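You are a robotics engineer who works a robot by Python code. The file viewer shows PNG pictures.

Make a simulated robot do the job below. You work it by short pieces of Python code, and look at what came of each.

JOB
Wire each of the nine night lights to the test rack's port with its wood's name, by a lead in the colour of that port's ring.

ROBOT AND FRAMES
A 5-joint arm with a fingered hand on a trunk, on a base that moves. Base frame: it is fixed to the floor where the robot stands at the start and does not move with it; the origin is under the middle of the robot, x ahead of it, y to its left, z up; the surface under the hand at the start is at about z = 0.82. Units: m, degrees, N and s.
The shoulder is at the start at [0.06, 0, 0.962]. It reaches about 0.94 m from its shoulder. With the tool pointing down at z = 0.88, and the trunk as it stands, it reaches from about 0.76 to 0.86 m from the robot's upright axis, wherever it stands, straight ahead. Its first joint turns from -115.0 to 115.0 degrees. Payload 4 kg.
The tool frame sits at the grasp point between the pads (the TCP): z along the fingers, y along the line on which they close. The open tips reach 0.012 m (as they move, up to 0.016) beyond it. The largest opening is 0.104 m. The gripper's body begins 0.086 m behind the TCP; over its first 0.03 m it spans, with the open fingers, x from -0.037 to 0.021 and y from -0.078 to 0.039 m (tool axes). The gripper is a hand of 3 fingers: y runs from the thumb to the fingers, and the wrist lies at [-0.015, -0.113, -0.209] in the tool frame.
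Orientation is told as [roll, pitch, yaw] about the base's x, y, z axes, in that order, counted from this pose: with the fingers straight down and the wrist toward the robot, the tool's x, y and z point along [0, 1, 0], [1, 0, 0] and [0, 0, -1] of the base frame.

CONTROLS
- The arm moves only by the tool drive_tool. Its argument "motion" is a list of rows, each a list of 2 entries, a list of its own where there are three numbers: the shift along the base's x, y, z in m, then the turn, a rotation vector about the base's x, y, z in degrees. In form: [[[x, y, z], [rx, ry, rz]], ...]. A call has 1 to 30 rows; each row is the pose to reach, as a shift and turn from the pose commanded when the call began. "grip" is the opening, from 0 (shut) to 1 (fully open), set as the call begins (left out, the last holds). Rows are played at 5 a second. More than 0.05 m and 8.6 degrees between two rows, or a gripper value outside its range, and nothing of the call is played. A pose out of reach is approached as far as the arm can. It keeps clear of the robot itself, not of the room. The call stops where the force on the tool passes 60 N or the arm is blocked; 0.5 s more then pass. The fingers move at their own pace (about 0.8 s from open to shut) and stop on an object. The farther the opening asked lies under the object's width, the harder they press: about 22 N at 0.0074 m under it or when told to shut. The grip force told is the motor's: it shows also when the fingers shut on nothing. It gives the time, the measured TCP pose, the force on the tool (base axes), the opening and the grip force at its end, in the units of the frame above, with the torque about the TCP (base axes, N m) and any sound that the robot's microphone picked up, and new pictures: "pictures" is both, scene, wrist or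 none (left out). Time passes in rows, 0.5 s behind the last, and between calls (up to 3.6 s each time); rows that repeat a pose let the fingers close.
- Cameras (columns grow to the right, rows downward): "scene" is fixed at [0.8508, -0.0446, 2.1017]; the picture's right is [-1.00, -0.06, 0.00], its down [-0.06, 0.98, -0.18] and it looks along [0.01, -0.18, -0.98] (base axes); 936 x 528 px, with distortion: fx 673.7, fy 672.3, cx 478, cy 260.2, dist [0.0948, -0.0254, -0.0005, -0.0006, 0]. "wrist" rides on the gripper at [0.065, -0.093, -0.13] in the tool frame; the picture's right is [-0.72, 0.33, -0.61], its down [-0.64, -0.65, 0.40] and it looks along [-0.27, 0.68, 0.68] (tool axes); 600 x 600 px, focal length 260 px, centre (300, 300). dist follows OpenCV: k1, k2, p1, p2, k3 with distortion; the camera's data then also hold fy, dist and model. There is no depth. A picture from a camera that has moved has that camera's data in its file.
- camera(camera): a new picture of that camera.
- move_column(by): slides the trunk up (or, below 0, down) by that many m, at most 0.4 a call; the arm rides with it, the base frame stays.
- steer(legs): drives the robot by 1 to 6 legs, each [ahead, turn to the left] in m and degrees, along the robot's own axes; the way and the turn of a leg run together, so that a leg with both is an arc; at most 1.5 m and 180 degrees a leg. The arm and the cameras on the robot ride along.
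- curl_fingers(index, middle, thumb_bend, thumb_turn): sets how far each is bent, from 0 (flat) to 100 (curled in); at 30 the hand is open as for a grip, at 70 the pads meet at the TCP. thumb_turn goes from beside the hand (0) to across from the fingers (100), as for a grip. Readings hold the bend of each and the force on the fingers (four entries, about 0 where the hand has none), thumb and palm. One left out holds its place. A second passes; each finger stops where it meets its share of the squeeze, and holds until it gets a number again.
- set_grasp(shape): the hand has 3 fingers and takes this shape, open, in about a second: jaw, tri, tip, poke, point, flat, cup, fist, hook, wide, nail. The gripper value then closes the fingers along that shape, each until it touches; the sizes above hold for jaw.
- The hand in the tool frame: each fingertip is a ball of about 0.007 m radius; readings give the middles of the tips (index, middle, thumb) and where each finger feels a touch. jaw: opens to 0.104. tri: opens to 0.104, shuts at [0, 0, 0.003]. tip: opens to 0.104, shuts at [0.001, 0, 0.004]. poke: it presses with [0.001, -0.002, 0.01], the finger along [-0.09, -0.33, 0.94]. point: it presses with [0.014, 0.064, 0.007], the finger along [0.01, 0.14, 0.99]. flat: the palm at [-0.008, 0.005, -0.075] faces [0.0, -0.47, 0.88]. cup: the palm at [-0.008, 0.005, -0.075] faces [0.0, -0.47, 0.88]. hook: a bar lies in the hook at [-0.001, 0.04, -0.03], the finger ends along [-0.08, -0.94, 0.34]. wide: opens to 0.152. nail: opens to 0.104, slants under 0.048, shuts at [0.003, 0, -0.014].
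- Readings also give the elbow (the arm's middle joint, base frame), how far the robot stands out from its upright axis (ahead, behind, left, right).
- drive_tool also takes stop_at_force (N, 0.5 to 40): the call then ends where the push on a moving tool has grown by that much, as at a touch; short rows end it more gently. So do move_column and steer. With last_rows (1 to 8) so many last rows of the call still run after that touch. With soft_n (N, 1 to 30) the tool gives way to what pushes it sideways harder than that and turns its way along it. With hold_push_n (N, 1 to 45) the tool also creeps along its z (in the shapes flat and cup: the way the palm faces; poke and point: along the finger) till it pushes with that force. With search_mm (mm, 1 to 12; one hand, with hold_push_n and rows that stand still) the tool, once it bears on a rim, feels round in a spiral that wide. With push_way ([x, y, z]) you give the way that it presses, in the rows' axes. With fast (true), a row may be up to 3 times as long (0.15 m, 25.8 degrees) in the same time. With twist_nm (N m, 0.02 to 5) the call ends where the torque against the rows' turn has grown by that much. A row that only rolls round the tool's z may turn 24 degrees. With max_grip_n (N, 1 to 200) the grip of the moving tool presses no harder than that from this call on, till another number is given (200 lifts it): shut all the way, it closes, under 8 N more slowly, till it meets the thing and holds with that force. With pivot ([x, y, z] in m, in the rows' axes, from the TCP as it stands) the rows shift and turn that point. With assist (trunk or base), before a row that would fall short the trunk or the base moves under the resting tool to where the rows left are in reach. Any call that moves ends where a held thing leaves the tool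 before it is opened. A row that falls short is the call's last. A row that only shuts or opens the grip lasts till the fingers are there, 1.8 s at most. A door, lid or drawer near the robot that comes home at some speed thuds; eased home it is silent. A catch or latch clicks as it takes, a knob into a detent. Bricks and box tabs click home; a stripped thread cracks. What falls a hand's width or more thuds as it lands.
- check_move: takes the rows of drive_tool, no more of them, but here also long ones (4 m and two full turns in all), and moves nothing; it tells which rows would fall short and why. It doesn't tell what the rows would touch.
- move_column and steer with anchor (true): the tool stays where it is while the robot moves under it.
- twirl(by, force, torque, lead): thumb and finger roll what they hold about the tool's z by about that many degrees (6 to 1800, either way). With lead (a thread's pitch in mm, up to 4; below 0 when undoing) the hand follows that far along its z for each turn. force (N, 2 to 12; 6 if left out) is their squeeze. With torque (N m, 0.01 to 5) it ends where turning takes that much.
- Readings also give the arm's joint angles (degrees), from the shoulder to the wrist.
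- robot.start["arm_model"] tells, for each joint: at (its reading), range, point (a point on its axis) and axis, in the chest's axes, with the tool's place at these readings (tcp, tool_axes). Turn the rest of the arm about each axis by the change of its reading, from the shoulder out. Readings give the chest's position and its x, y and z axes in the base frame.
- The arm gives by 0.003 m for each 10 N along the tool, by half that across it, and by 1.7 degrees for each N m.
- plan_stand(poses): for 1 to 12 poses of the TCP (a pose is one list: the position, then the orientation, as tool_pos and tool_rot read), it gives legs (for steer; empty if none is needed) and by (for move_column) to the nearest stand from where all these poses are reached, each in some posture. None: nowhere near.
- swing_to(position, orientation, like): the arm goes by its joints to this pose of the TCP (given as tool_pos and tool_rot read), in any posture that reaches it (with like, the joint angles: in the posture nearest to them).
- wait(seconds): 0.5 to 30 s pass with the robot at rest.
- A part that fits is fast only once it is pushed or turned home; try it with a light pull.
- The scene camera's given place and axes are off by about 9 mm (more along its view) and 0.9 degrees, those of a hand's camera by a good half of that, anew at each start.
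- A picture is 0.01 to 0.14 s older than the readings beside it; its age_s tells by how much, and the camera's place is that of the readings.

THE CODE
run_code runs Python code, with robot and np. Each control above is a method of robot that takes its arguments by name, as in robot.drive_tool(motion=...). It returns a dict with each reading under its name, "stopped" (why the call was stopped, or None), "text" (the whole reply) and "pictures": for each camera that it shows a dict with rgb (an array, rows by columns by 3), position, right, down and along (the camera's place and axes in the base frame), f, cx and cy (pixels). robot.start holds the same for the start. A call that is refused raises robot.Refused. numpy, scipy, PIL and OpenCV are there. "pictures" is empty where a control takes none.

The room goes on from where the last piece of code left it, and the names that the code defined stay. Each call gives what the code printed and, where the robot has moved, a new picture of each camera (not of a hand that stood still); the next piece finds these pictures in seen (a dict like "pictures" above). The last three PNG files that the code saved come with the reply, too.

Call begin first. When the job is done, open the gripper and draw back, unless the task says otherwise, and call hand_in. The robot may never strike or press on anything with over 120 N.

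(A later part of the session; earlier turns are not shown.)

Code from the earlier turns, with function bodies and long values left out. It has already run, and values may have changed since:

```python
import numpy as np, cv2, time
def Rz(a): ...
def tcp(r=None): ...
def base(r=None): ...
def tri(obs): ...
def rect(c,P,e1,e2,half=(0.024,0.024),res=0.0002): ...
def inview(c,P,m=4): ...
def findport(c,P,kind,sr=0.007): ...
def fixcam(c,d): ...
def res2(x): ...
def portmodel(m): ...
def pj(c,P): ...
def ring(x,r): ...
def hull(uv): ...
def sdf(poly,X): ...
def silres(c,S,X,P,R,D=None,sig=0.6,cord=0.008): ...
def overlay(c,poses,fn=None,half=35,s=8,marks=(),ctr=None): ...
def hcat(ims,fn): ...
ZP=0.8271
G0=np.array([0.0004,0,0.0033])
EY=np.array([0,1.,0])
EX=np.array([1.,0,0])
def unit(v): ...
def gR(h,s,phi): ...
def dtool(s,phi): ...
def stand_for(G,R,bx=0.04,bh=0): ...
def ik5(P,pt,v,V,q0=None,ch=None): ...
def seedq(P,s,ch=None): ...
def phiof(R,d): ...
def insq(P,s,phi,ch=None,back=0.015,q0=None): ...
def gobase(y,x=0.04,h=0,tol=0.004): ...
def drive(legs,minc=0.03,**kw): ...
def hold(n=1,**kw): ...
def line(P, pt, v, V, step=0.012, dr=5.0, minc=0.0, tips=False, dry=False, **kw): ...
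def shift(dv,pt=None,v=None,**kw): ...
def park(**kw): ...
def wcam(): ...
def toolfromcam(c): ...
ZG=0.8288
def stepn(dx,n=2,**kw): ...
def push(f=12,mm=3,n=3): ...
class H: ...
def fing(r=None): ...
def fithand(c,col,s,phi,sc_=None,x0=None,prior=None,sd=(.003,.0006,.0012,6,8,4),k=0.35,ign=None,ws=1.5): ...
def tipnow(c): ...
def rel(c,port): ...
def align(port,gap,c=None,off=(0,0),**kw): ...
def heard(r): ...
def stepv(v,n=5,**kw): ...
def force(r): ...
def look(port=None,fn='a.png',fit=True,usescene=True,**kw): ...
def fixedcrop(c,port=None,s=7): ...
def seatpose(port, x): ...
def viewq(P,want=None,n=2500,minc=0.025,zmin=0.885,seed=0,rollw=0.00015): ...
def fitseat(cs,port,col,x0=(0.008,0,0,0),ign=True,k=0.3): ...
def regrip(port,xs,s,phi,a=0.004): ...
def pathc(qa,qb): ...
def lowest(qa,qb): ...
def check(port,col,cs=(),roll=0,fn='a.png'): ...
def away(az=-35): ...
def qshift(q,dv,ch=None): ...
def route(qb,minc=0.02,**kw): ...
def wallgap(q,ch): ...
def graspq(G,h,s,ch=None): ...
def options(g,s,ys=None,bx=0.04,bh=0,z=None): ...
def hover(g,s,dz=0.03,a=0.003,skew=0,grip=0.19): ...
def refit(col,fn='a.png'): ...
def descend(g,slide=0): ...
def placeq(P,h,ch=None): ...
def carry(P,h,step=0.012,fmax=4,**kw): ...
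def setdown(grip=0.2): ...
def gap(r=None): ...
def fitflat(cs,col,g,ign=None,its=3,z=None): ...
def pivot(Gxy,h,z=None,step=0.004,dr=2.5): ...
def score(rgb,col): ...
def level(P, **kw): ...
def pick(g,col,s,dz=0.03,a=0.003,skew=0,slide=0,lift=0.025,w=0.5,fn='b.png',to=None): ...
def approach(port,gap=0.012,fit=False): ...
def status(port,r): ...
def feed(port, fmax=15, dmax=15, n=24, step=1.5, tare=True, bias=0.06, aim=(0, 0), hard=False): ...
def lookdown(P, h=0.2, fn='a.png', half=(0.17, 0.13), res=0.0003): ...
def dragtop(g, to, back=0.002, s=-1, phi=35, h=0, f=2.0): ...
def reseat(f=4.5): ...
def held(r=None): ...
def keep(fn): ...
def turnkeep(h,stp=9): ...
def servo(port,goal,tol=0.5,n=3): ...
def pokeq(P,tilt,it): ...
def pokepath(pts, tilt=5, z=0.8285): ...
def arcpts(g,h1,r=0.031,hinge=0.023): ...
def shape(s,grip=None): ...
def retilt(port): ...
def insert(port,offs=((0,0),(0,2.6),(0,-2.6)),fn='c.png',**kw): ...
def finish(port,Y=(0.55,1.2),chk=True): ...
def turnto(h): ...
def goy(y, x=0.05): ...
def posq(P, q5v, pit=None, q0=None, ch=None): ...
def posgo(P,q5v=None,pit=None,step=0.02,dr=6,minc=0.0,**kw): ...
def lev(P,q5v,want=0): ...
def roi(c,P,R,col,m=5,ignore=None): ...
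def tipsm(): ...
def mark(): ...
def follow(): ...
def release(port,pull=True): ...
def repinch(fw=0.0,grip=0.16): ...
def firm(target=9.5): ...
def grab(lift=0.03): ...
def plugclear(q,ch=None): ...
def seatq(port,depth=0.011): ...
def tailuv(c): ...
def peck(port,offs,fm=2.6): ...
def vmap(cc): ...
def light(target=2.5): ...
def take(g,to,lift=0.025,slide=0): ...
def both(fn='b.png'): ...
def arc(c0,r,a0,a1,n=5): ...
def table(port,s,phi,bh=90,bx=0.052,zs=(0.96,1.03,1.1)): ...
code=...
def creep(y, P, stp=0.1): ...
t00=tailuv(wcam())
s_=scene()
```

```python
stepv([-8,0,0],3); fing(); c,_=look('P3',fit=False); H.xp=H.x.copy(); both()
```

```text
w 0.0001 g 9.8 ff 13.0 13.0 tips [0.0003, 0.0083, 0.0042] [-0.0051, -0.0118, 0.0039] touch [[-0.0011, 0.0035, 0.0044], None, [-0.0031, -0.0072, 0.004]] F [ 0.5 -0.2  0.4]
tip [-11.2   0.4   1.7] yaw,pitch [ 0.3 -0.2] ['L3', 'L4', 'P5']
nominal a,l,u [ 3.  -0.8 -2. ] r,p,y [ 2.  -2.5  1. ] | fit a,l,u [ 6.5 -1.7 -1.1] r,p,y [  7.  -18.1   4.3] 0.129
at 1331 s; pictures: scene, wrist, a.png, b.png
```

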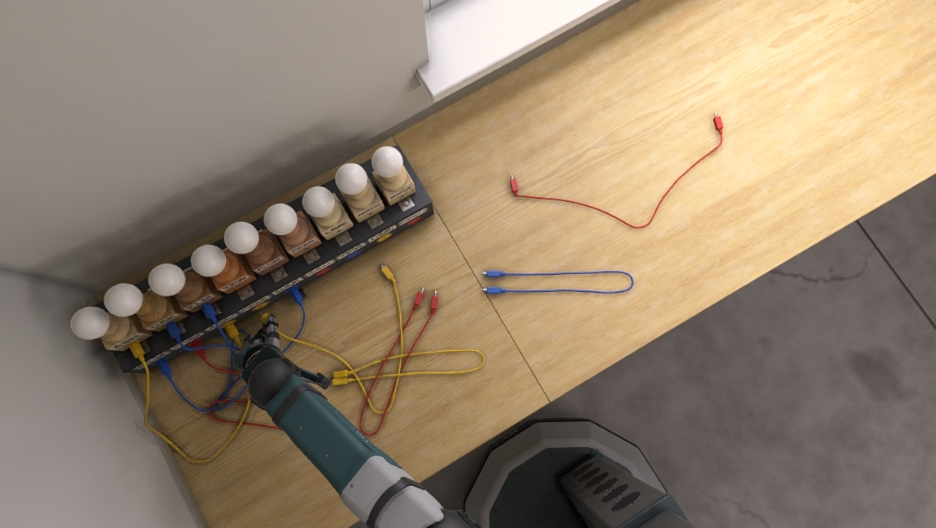

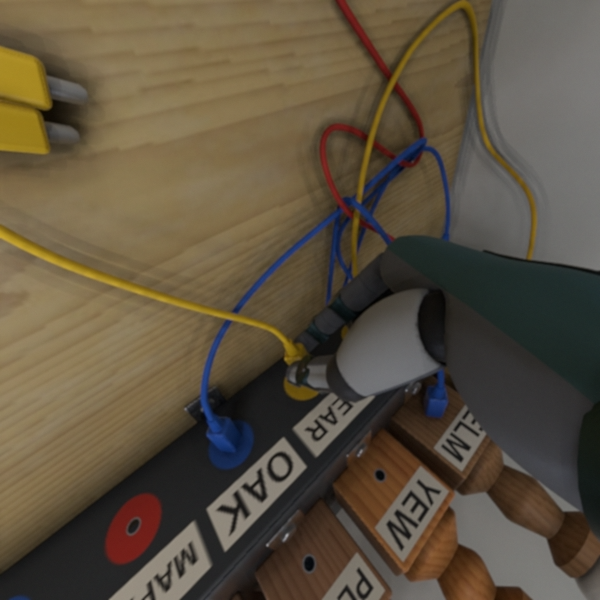

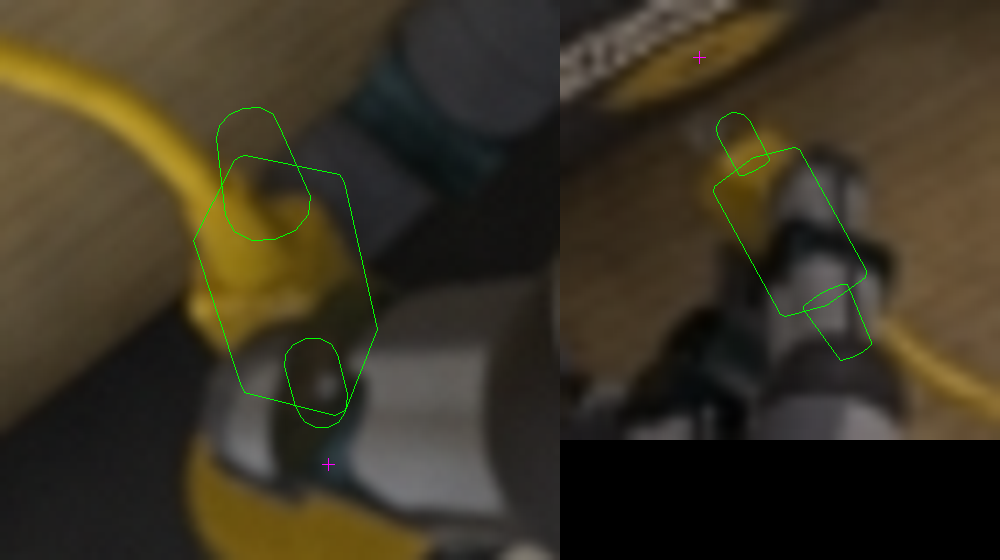

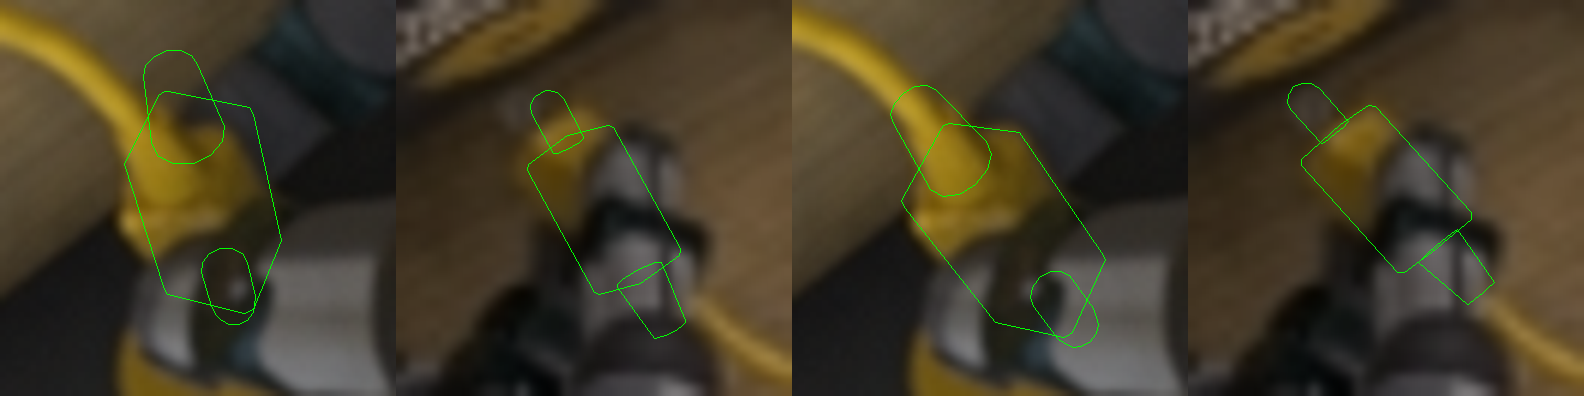

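```python
hold(2,grip=0,max_grip_n=14); H.cap=14
p,R=tcp(); posgo([0.76,0.925,0.872],step=0.008)
print(graspq(np.r_[0.69,0.895,ZG],-30,-1))
Y_=gR(-30,-1,0)[:,1]
line(np.array([0.70,0.945,0.872]),G0,EY,Y_,step=0.008); line(np.array([0.655,0.965,0.862]),G0,EY,Y_,step=0.008)
line(np.array([0.665,0.92,0.85]),G0,EY,Y_,step=0.008); line(np.array([0.69,0.895,0.845]),G0,EY,Y_,step=0.008); fing()
s_=scene(); top(s_,'a.png',Y=(0.55,1.05),X=(0.42,0.88),res=0.0006)
```

```text
at [0.761 0.925 0.872] heading 0 pitch 0 roll 31 F [-0.  -0.4  0.1] True
(array([ 70.9017,  46.4442,  98.9272, -17.7175, -54.465 ]), np.float64(40.10956217880948))
  w 0.0001 g 5.7 ff 9.2 9.1 tips [0.0012, 0.0091, 0.0049] [-0.0025, -0.0119, 0.0034] touch [[0.0004, 0.0044, 0.0053], None, [-0.0025, -0.0069, 0.0047]] F [-0.1 -0.1  0. ]
at 1341 s; pictures: scene, wrist, a.png
```

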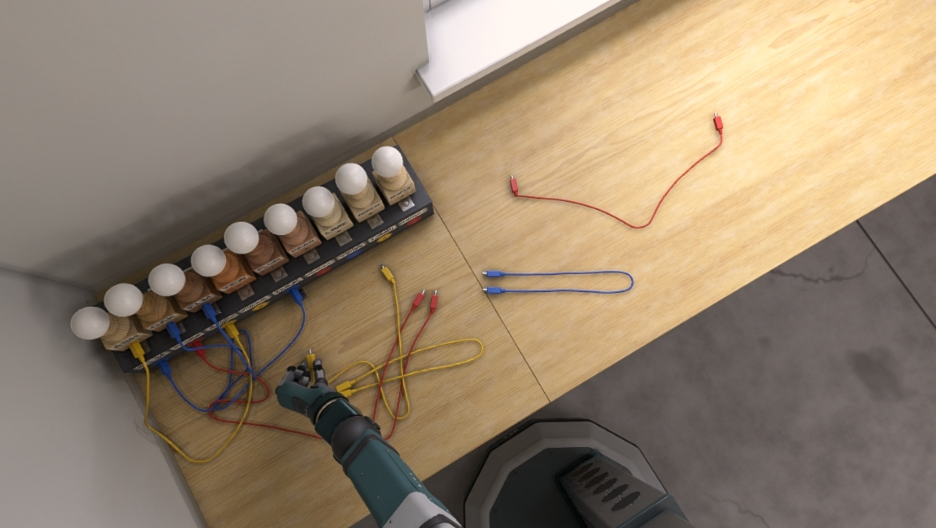

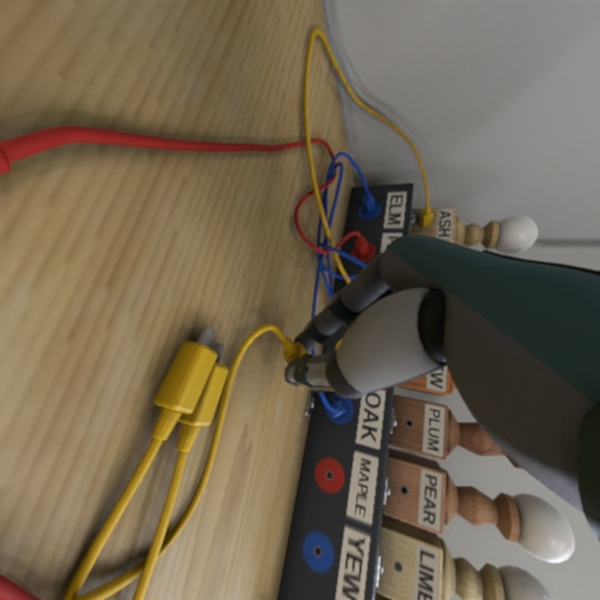

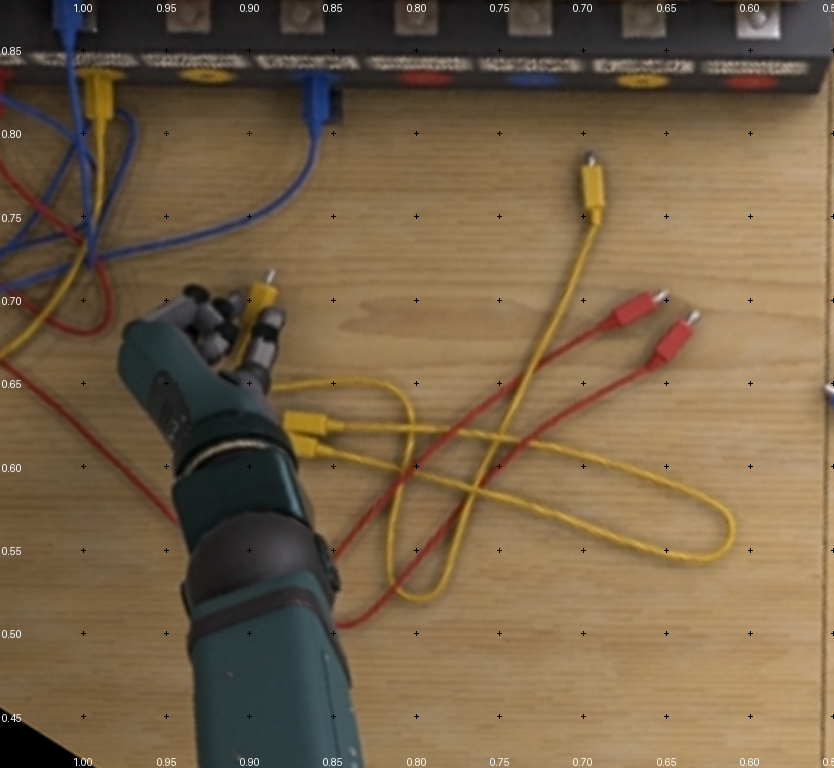

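```python
H.x=np.array([0.0065,0,-0.002,0,0,0]); repinch(0.004,grip=0.15); light()
p,R=tcp(); G=p+R@G0; pivot(G[:2]+[0.002,-0.002],-28,z=G[2]+0.0002)
ok=grab(0.02); H.xp=H.x.copy(); mark(); both()
```

```text
repinch 3 [0.6925 0.8947 0.8284]
  w 0.0042 g 2.7 ff 6.5 3.8 tips [0.0003, 0.0113, 0.0047] [-0.0006, -0.0117, 0.0028] touch [[0.0005, 0.01, 0.0078], None, [0.0006, -0.0063, 0.0035]] F [0.2 0.6 2.9]
pivot phi 43.5 [0.6957 0.8935 0.8292]
  w 0.0037 g 3.2 ff 5.9 4.3 tips [0.001, 0.0113, 0.0045] [-0.0006, -0.0117, 0.0028] touch [[0.001, 0.008, 0.0071], None, [0.0012, -0.006, 0.0042]] F [-0.7 -0.3  1.4]
  w 0.003 g 9.4 ff 10.0 10.0 tips [0.0003, 0.0106, 0.0053] [0.0003, -0.0111, 0.0043] touch [[0.0004, 0.0052, 0.0049], None, [0.0014, -0.0059, 0.004]] F [-0.4  0.3  0.3]
nominal a,l,u [ 2.5  0.  -1.3] r,p,y [0. 0. 0.] | fit a,l,u [10.2 -0.8 -1. ] r,p,y [ 0.4 -3.  -0.7] 0.148
at 1354 s; pictures: scene, wrist, b.png
```

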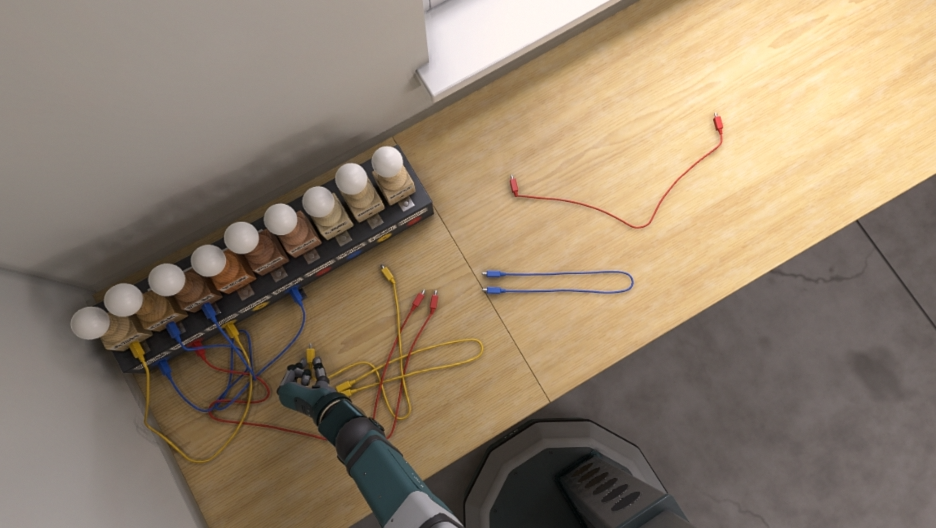

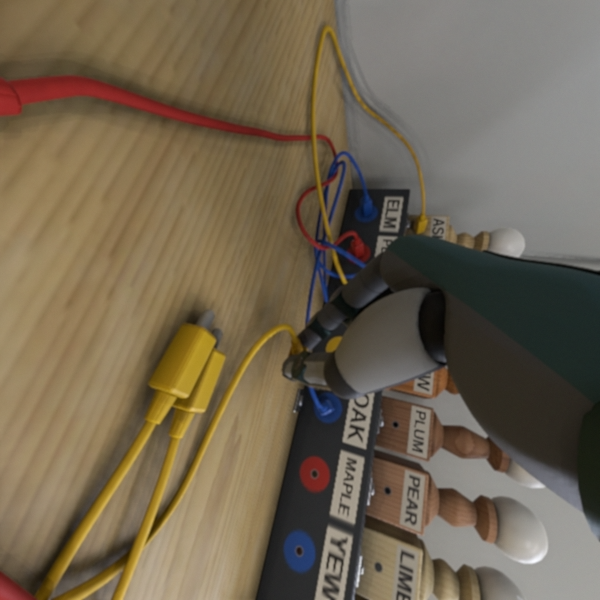

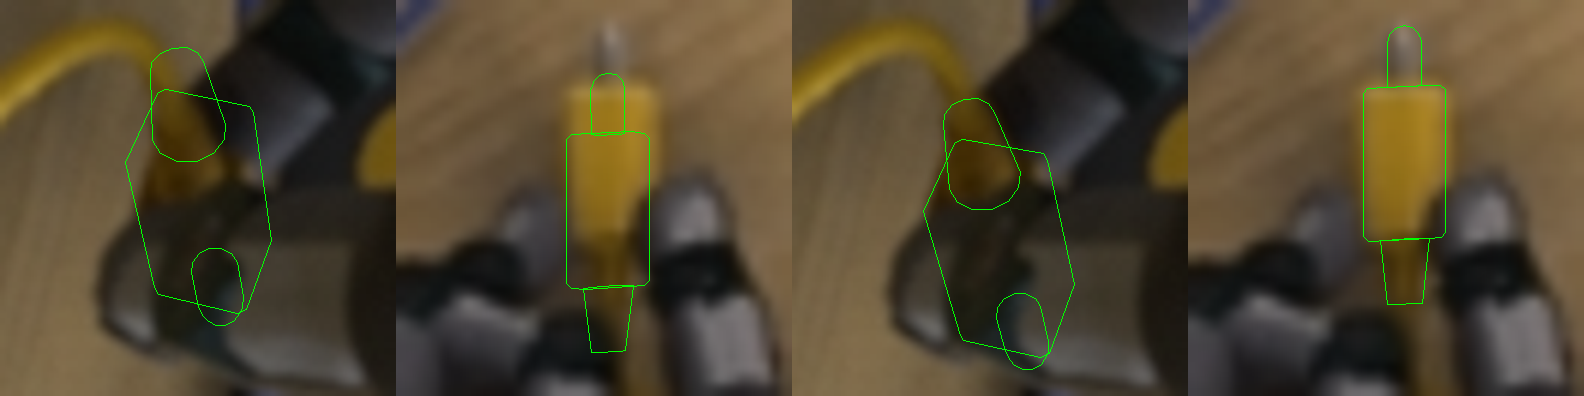

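```python
p,R=tcp(); G=p+R@G0
shift([0,0,0.8315-G[2]],step=0.005,stop_at_force=3); hold(4,grip=0.21); shift([0,0,0.03],step=0.01); hold(2)
c=wcam(); s_=scene(); g0=np.r_[G[:2]+0.012*(Rz(-28)@EX)[:2],-25]
g,e=fitflat(c,'y',g0); print(g,e); overlay(c,[(np.r_[g[:2],ZP],Rz(g[2]))],'a.png',half=45,s=6); top(s_,'b.png',Y=(0.78,1.0),X=(0.58,0.78),res=0.0003)
for sk in(0,-5,-10): options(g+[0,0,sk],-1)
```

```text
[  0.7249   0.8989 -14.8928] 0.15840126617161288
None None
None (array([ 71.,  55.,  99., -45., -75.]), np.float64(65.7), (-0.021, 'bench', 0))
None (array([ 71.,  51.,  95., -26., -64.]), np.float64(50.9), (0.0088, 'bench', 10))
at 1359 s; pictures: scene, wrist, a.png, b.png
```

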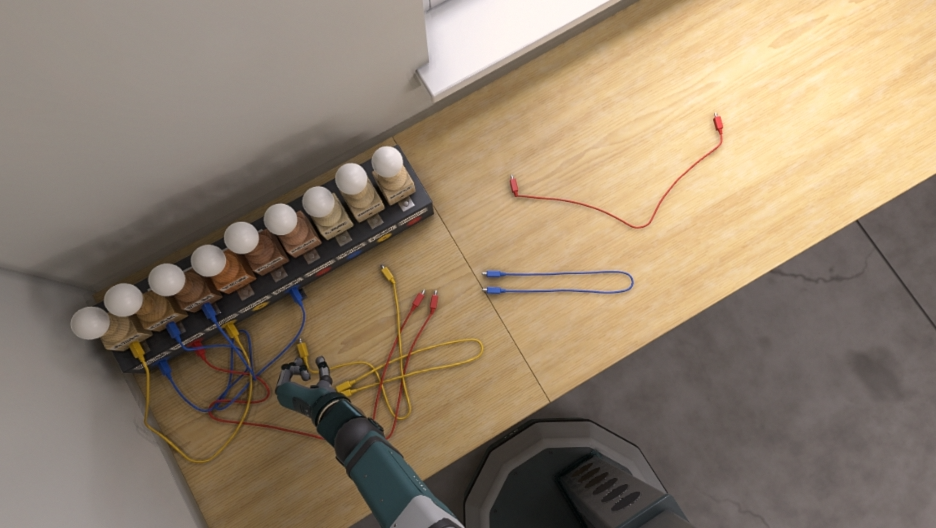

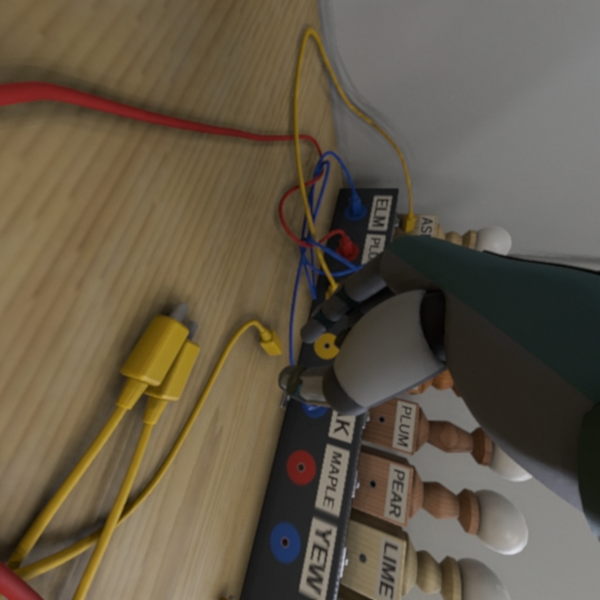

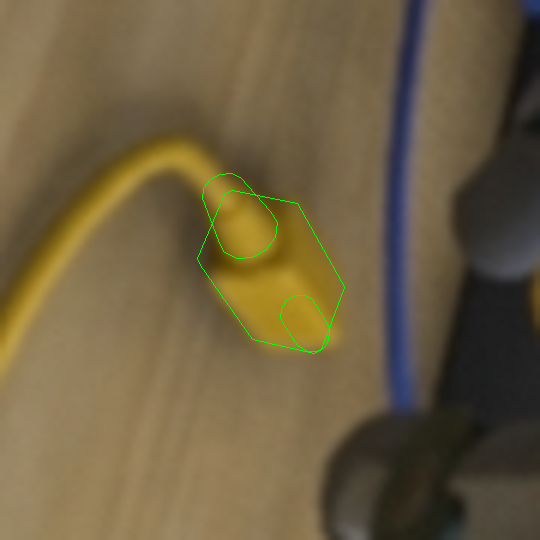

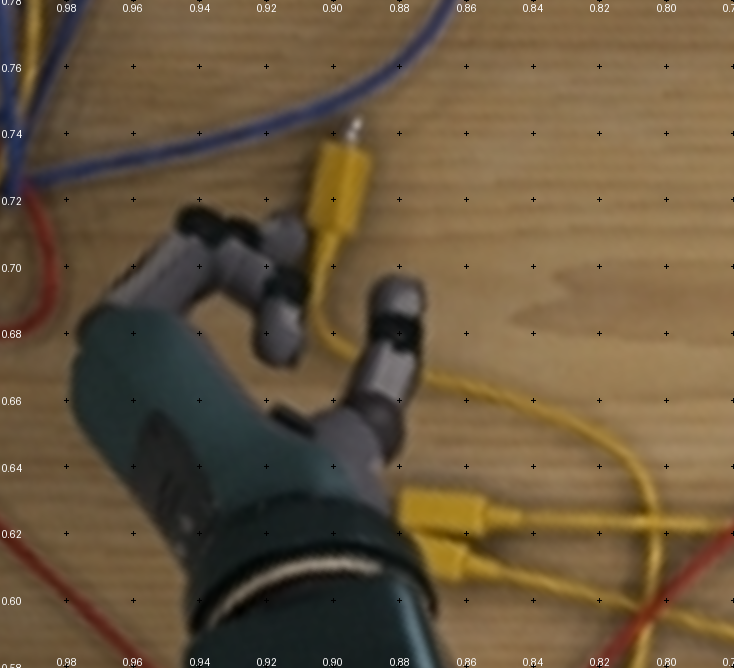

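```python
posgo([0.66,0.88,0.93],step=0.015); goy(0.45)
g,e=fitflat(scene(),'y',g); print(g,e); options(g,-1); options(g+[0,0,-3],-1)
hover(g,-1,a=0.002,skew=-2); g2=refit('y')
```

```text
at [0.662 0.878 0.929] heading -28 pitch 0 roll -0 F [-0.4  0.4 -0.6] False
base [ 0.051  0.447 90.105]
[  0.7219   0.8989 -14.6091] 0.20455353320219452
None (array([ 58.,  60.,  73.,  -9., -59.]), np.float64(45.3), (0.0101, 'bench', 10))
None (array([ 58.,  60.,  70.,  -2., -54.]), np.float64(40.1), (0.0112, 'bench', 10))
hover [ 58.  57.  72.  -2. -56.] phi 41.6
refit [  0.7242   0.8985 -14.9507] d [ 2.3 -0.4 -0.3] 0.148 3
at 1365 s; pictures: scene, wrist, a.png
```

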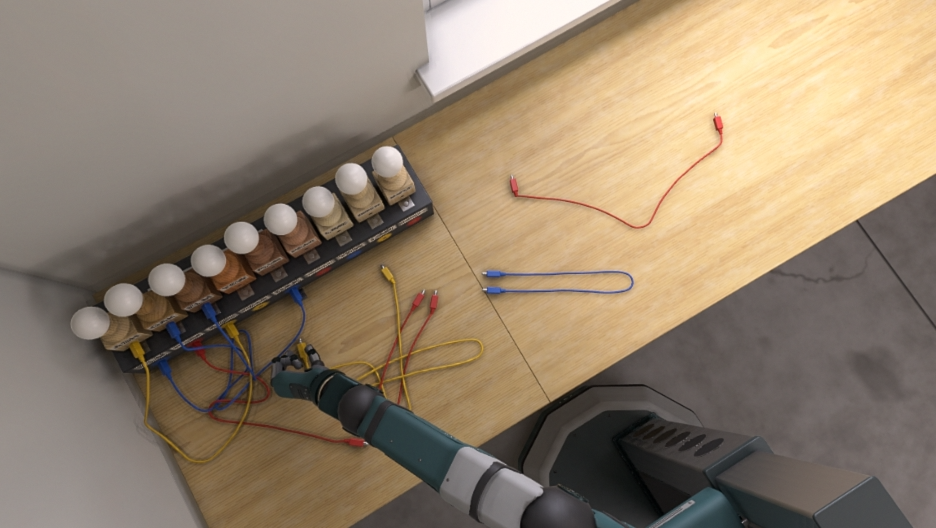

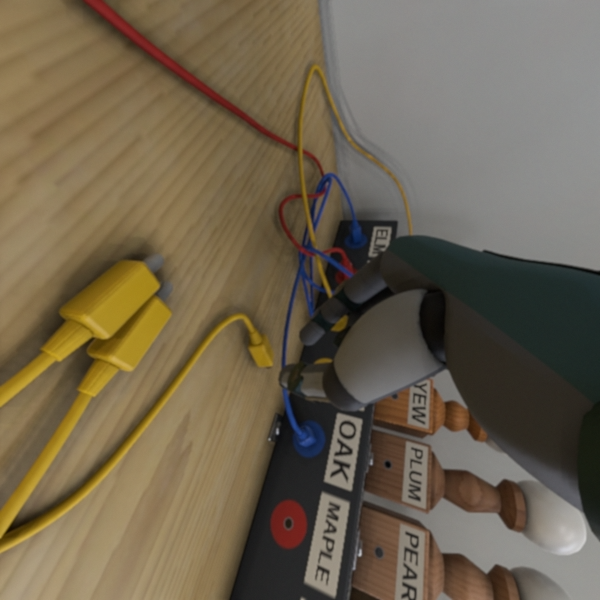

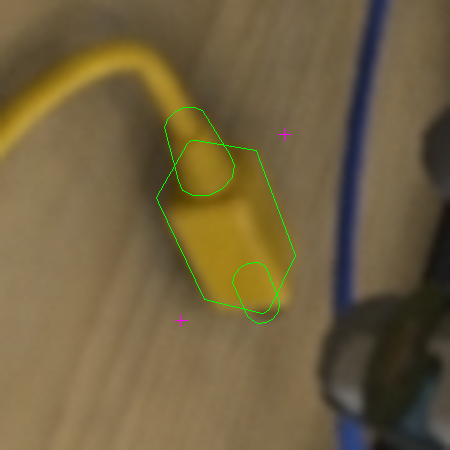

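```python
take(0.5*H.g+0.5*g2,None,lift=0.02)
```

```text
down k 3 err along,left,up [ 0.4 -0.1  0.5] [0.0, 0.1, 0.1, 0.0, 1.4, 0.1]
  w 0.0072 g 10.0 ff 8.9 8.9 tips [0.002, 0.0107, 0.0038] [0.0004, -0.0114, 0.0028] touch [[0.0002, 0.0073, 0.0038], None, [0.0004, -0.0052, 0.0027]] F [ 0.6  0.3 -0.4]
nominal a,l,u [ 1.6  0.  -2.2] r,p,y [0. 0. 0.] | fit a,l,u [ 2.5  0.6 -1.1] r,p,y [10.8 -1.4 -1.5] 0.225
at 1376 s; pictures: scene, wrist, b.png
```

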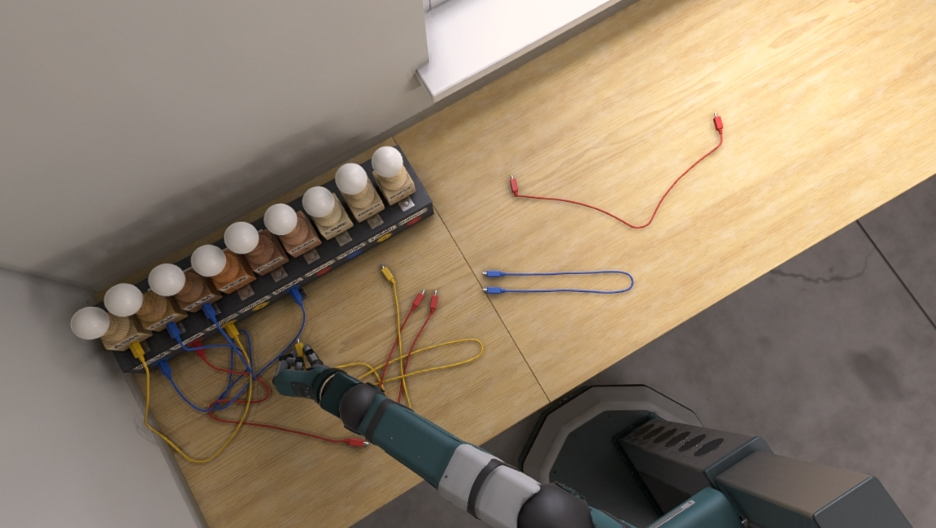

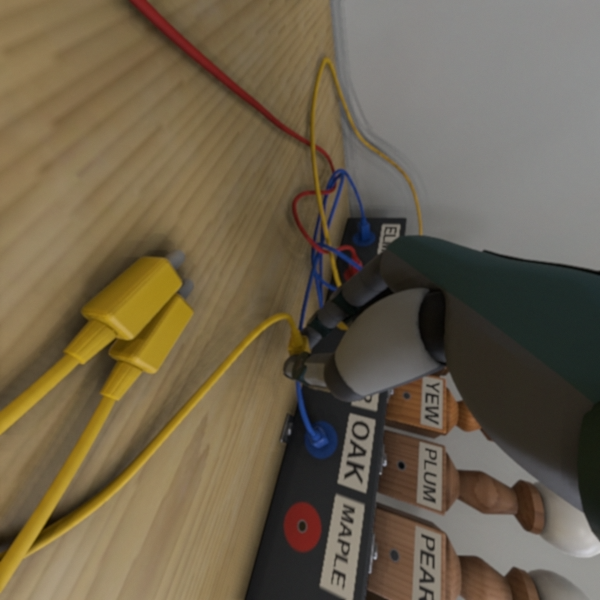

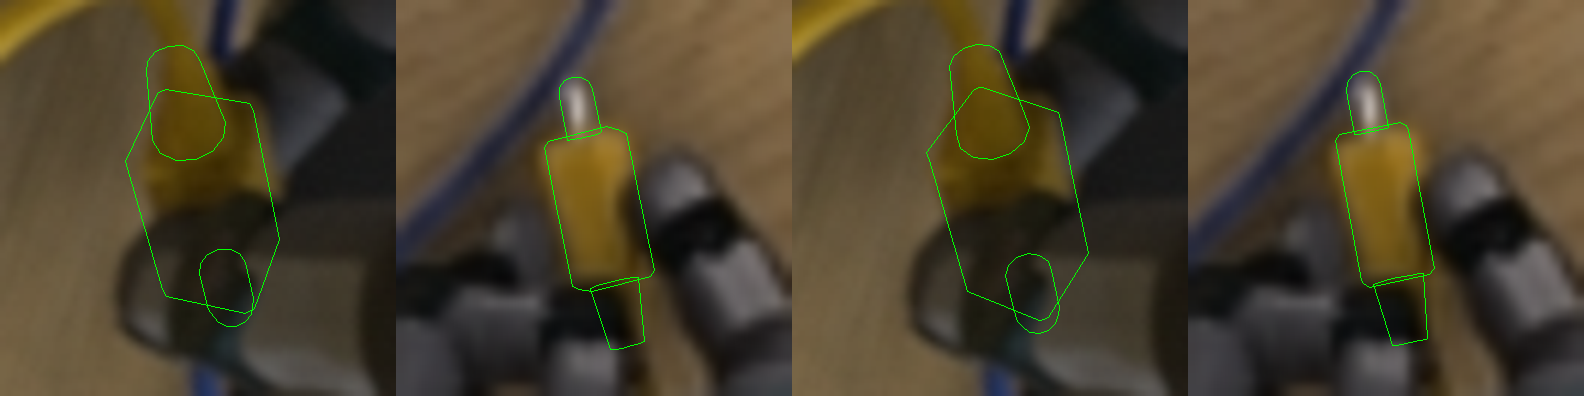

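```python
H.x=np.array([0.0022,0,-0.0011,0,-1,-1]); H.x0=H.x.copy(); t00=tailuv(wcam())
creep(0.62,[0.725,0.885,0.868],stp=0.06)
carry([0.765,0.905,0.866],-8); approach('P3',0.012); hold(2); print(tailuv(wcam())-t00)
c,_=look('P3',fit=False); q=seatq('P3')
```

```text
at [0.724 0.856 0.869] heading -21 pitch 1 roll -0 F [0.1 0.7 0.7] True
at [0.726 0.857 0.869] heading -25 pitch 1 roll -0 F [-0.8 -1.2 -0.1] True
at [0.727 0.856 0.868] heading -29 pitch 1 roll -0 F [-1.  -0.2 -0.3] True
base [ 0.052  0.618 90.068] True
carried F [-0.6 -0.1  0. ] w 0.0073 
at port q [ 69.2  64.4  50.7  31.9 -93. ] roll 32
  w 0.0073 g 10.1 ff 9.7 9.7 tips [0.002, 0.0107, 0.0038] [-0.0004, -0.0107, 0.0031] touch [[0.0008, 0.007, 0.0042], None, [0.0014, -0.0053, 0.0033]] F [ 0.   0.4 -0.8]
[-0.5973 -0.6132]
tip [-12.6  -0.5   0.9] yaw,pitch [0.3 0. ] ['L3', 'L4', 'P5']
seat q [ 70.  72.  37.  39. -93.] True (0.0142, 'rack2', 12) (0.0103, 'P2', 9)
at 1387 s; pictures: scene, wrist, a.png
```

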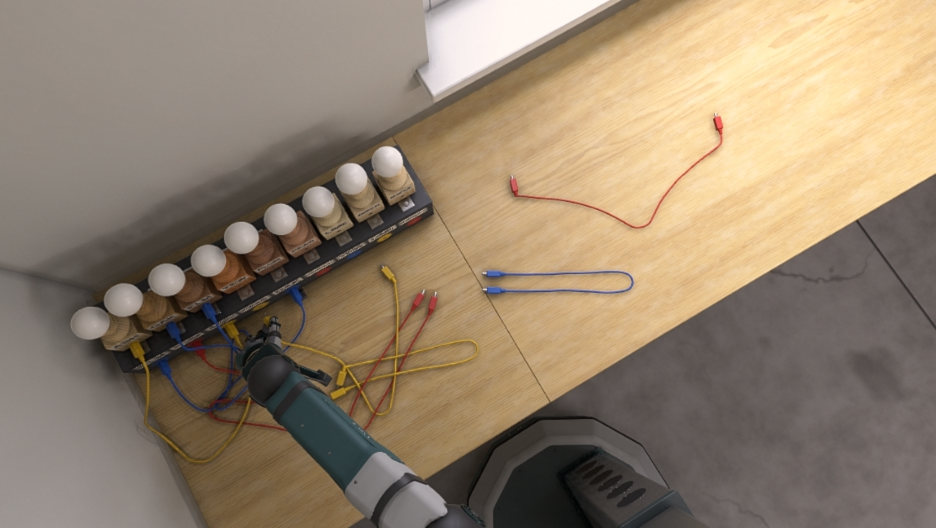

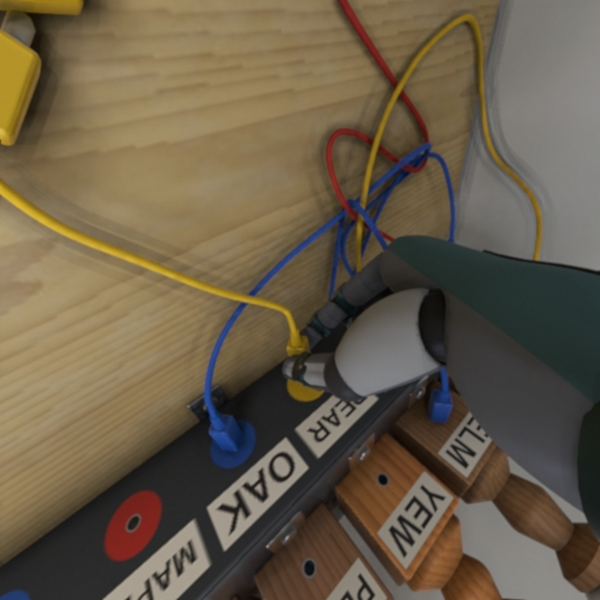

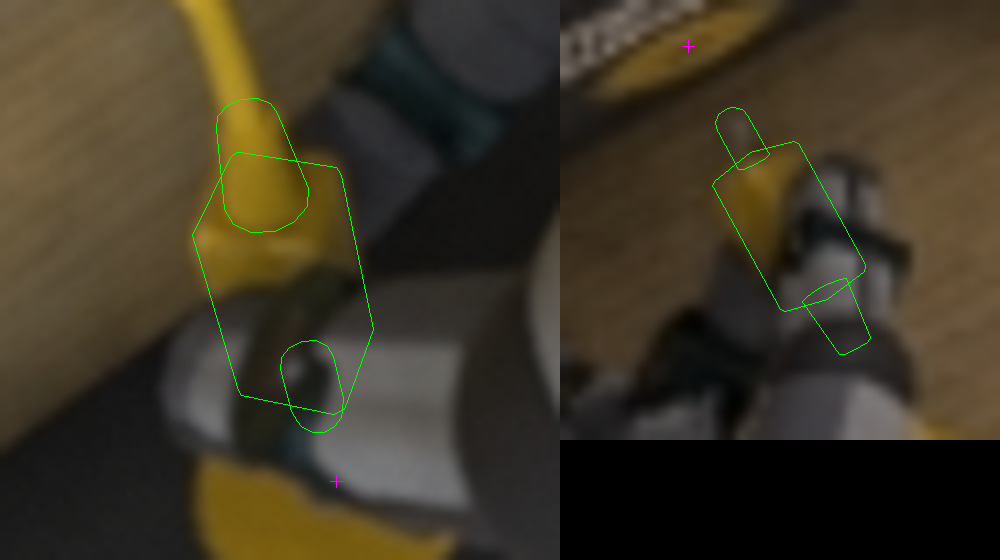

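```python
ok=insert('P3',offs=((0,0),(0,-2.6),(0,2.6)))
```

```text
[0. 0.] -0.1(-0.7,-1.2) F-0.1(0.2,0.2) t-0.0,-0.2 | 1.4(-0.2,-0.2) F-0.6(-0.5,0.7) t-0.4,-0.2 | 2.4(0.1,-0.1) F-1.3(-0.6,0.7) t-0.3,-0.3 | 3.1(-0.0,-0.4) F-1.6(-1.5,1.6) t0.5,-0.3 | 3.5(0.3,-0.4) F-4.9(-0.6,-0.4) t1.0,-0.3
[-2.  -1.9] 2.0(-1.2,-1.9) F-1.0(-1.4,1.7) t0.1,-0.4 | 2.5(0.4,-2.6) F-4.5(-1.9,1.1) t1.7,-0.5 | 2.5(-0.4,-3.1) F-3.9(-1.2,0.4) t1.2,-0.5 | 2.8(-0.2,-2.8) F-4.6(-1.2,0.3) t1.5,-0.5 | 2.7(-0.7,-2.7) F-3.9(-0.9,0.3) t1.4,-0.6
-1.4(-0.9,2.9) F-0.7(0.1,-0.4) t0.0,0.4 | 0.7(-0.2,2.5) F-2.8(0.0,-0.2) t-0.1,5.7
plug turned in the pinch
MISSED
at 1413 s; pictures: scene, wrist
```

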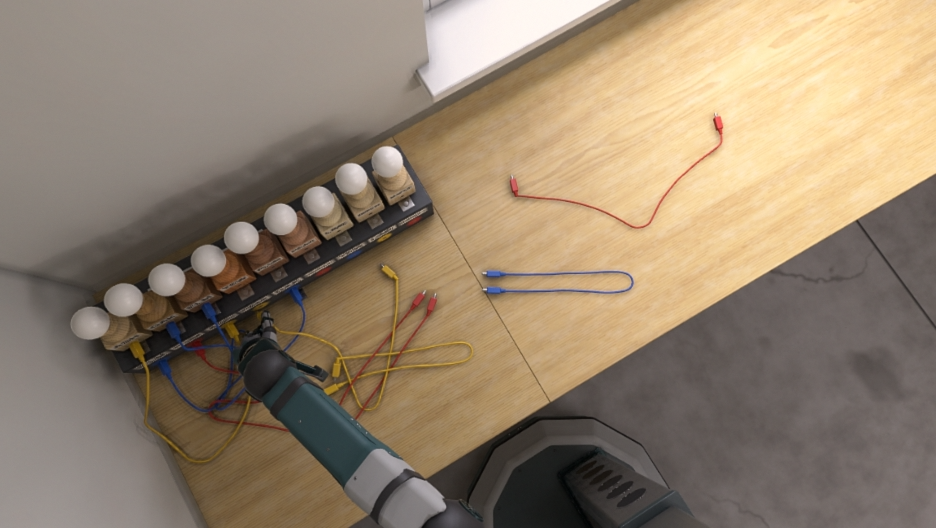

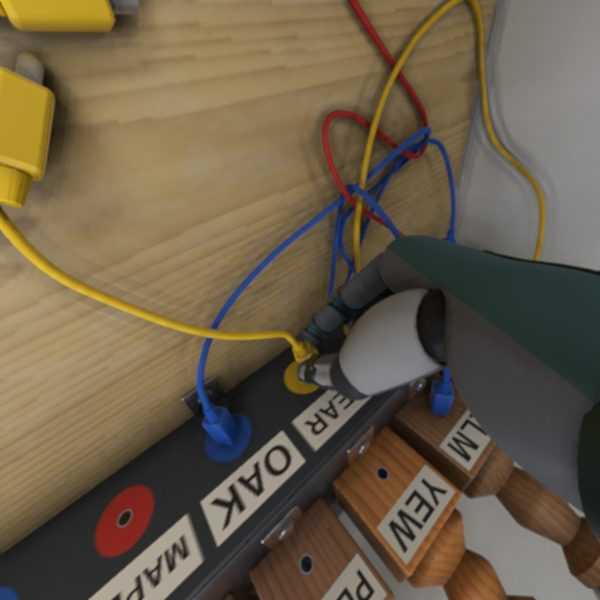

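```python
code='''
def peck(port,offs,fm=2.2):
    H.x0=H.x.copy(); t0=tailuv(wcam()); offs=[np.array(o,float) for o in offs]; n=0
    while offs and n<6:
        o=offs.pop(0); n+=1
        F,e,c,_=status(port,hold(2))
        if e[0]>-2.2: stepv([-3-e[0]+min(F[0],0)*0.45,0,0],2)
        servo(port,[-2.6,*o]); log=[]; e=rel(wcam(),port)[0]; best=-9; F=np.zeros(3)
        for k in range(14):
            if np.hypot(*F[1:])>1.0: o=o+0.5*F[1:]/np.hypot(*F[1:])
            r=stepv([0.9,*np.clip(-0.6*(e[1:]-o),-0.6,0.6)],4)
            F,e,c,t=status(port,r); dt=tailuv(c)-t0; log.append(t+' t%.1f,%.1f'%tuple(dt)); best=max(best,e[0]+0.5*F[0])
            if np.hypot(*dt)>3 or not held(): print(' | '.join(log[-6:])); print('plug turned in the pinch'); return None
            if best>2.2 or F[0]<-(fm if best<0.3 else 3.5): break
        print(o.round(1),' | '.join(log[-6:]))
        if best>0.95: return o
        print('not in; best %.1f'%best); break
    return None
'''
exec(code); open('/workdir/lib34.py','a').write(code)
stepv([-8,0,0],3); hold(2,grip=0,max_grip_n=14); H.cap=14; fing()
posgo([0.76,0.925,0.872],step=0.008)
Y_=gR(-30,-1,0)[:,1]
line(np.array([0.70,0.945,0.872]),G0,EY,Y_,step=0.008); line(np.array([0.665,0.96,0.862]),G0,EY,Y_,step=0.008)
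line(np.array([0.67,0.92,0.85]),G0,EY,Y_,step=0.008); line(np.array([0.69,0.895,0.845]),G0,EY,Y_,step=0.008); fing()
s_=scene(); top(s_,'a.png',Y=(0.55,1.05),X=(0.42,0.88),res=0.0006)
```

```text
w 0.0 g 7.1 ff 9.3 9.2 tips [0.0017, 0.0087, 0.0043] [-0.0053, -0.0105, 0.0034] touch [[0.002, 0.0074, 0.0047], None, [-0.0029, -0.0042, 0.0034]] F [-0.  -0.1 -0.2]
at [0.758 0.924 0.87 ] heading 0 pitch 0 roll 32 F [-0.2  0.  -0.7] True
  w 0.0 g 6.3 ff 8.1 8.1 tips [0.0012, 0.0089, 0.004] [-0.0035, -0.0096, 0.003] touch [[0.0005, 0.0077, 0.0048], None, [-0.0037, -0.0039, 0.0035]] F [ 0.2 -0.3 -0.3]
at 1423 s; pictures: scene, wrist, a.png
```

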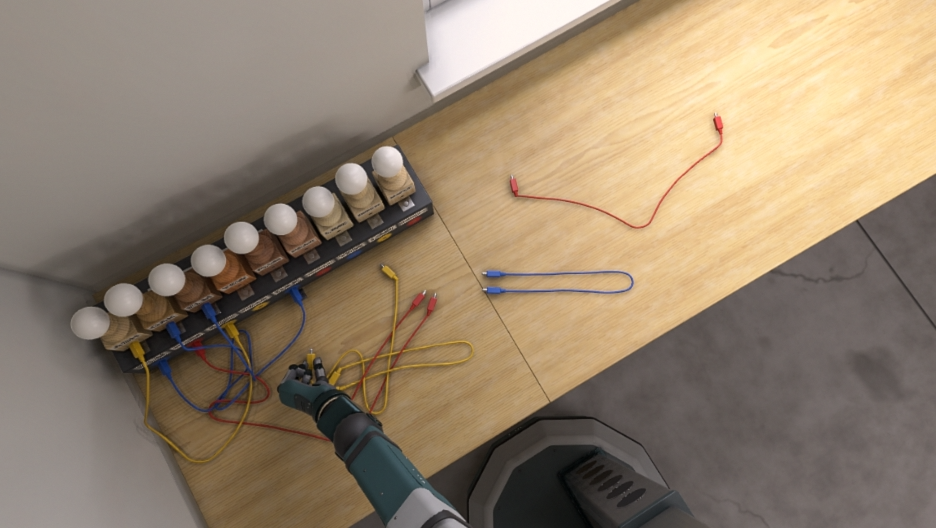

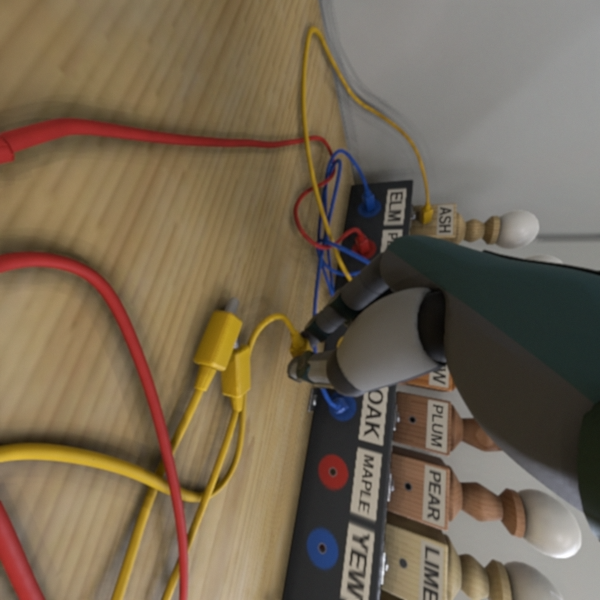

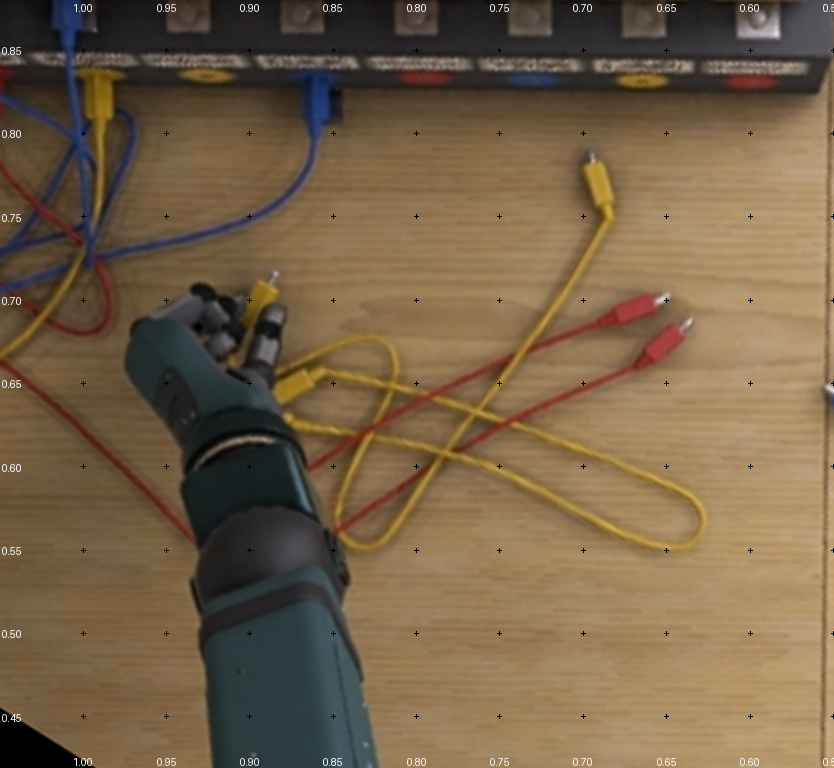

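```python
p,R=tcp(); G=p+R@G0
shift([0,0,0.8315-G[2]],step=0.005,stop_at_force=3); hold(4,grip=0.21); shift([0,0,0.03],step=0.01)
posgo([0.66,0.88,0.95],step=0.015); goy(0.45); away(-15); L=survey('a.png',Y=(0.55,1.05),res=0.0005)
```

```text
at [0.659 0.881 0.951] heading -31 pitch -2 roll 0 F [-0.3 -0.3  0. ] False
base [ 0.051  0.448 89.898]
0 r 0.5284 0.8956 -129 0.94 | 1 r 0.6939 0.6704 -69 0.93 | 2 r 0.6732 0.6530 -51 0.9 | 3 y 0.6272 0.8868 80 0.87 | 4 y 0.7674 0.6918 15 0.84 | 5 y 0.7229 0.9125 -14 0.83 | 6 y 0.6480 0.8754 115 0.82 | 7 y 0.8194 0.9901 -0 0.76 | 8 b 0.7954 1.0035 -174 0.62 |
at 1434 s; pictures: scene, wrist, a.png
```

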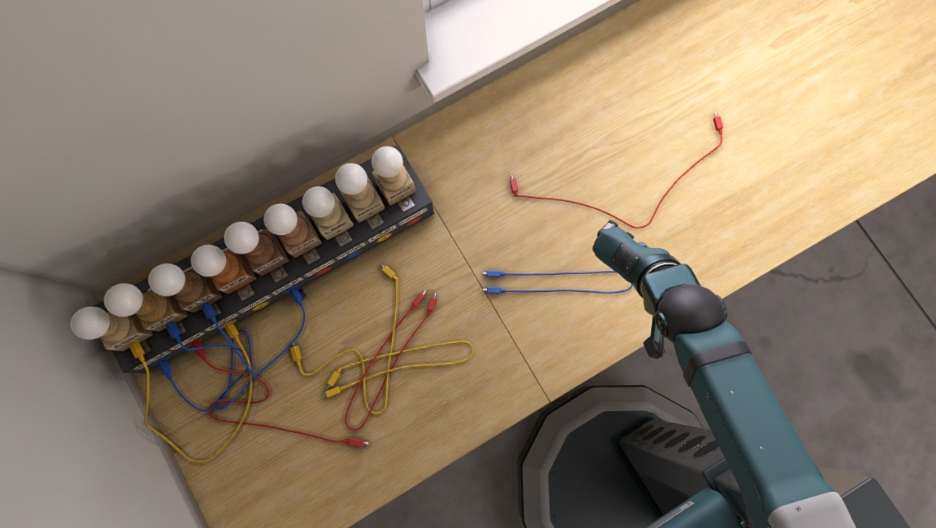

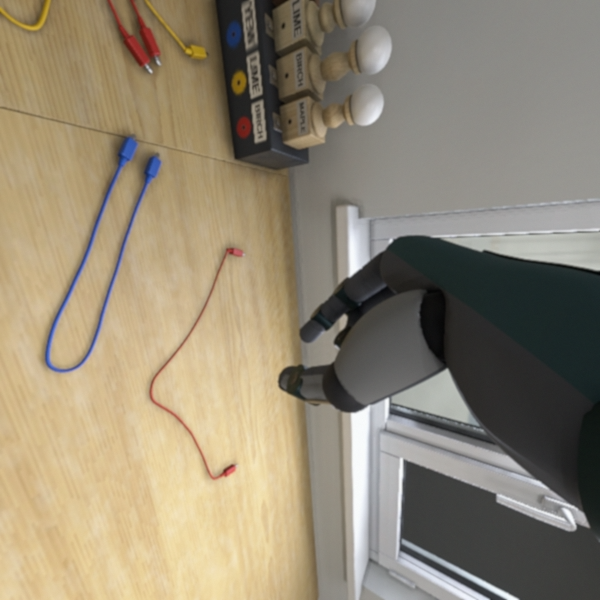

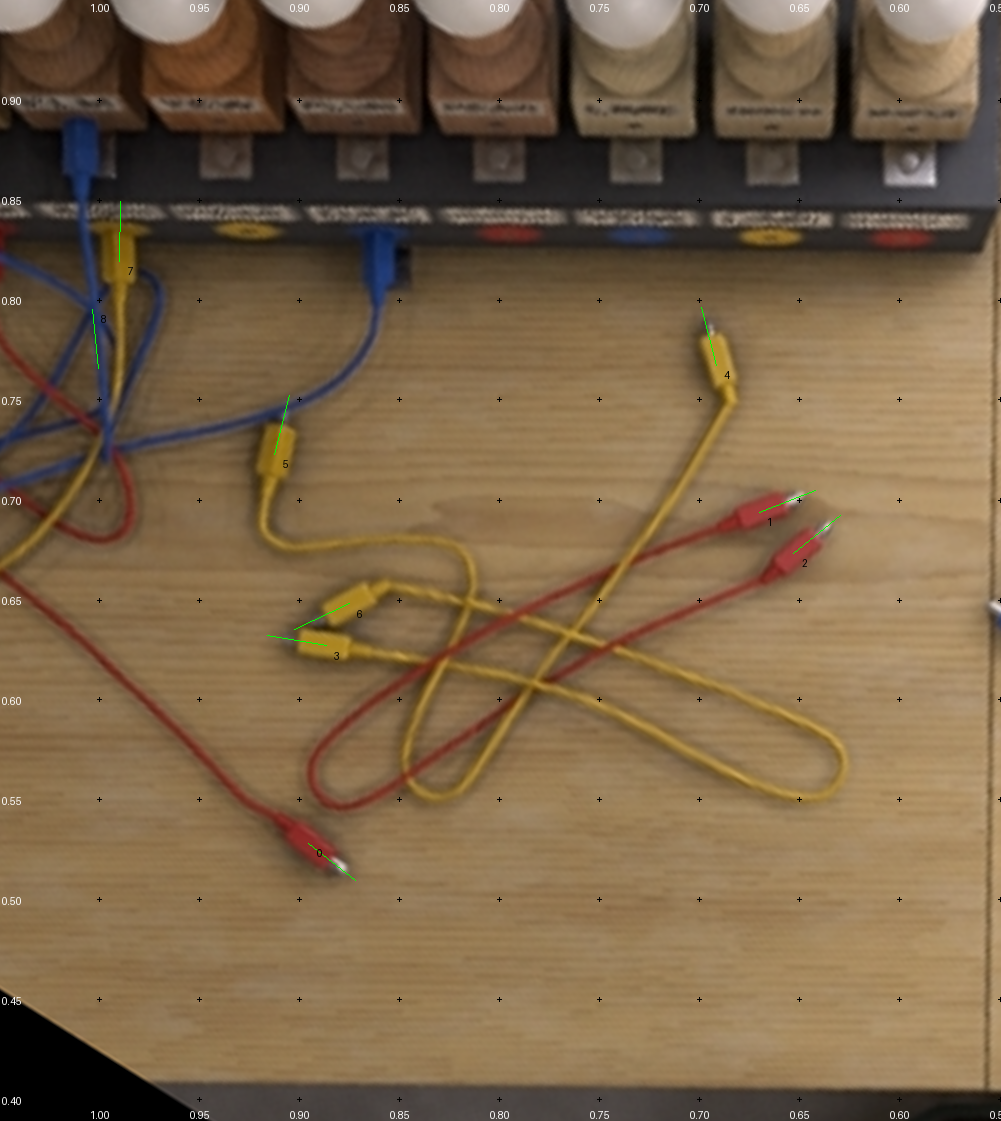

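```python
g,e=fitflat(scene(),'y',L[5][1]); print(g,e); options(g,-1)
hover(g,-1,a=0.002,skew=-1); g2=refit('y')
```

```text
[  0.7229   0.9125 -14.1459] 0.21193543989531333
None (array([ 57.,  61.,  70.,  -7., -59.]), np.float64(44.9), (0.0102, 'bench', 10))
hover [ 57.  58.  70.  -2. -57.] phi 42.9
refit [  0.7265   0.9122 -15.4066] d [ 3.6 -0.3 -1.3] 0.2 3
at 1439 s; pictures: scene, wrist, a.png
```

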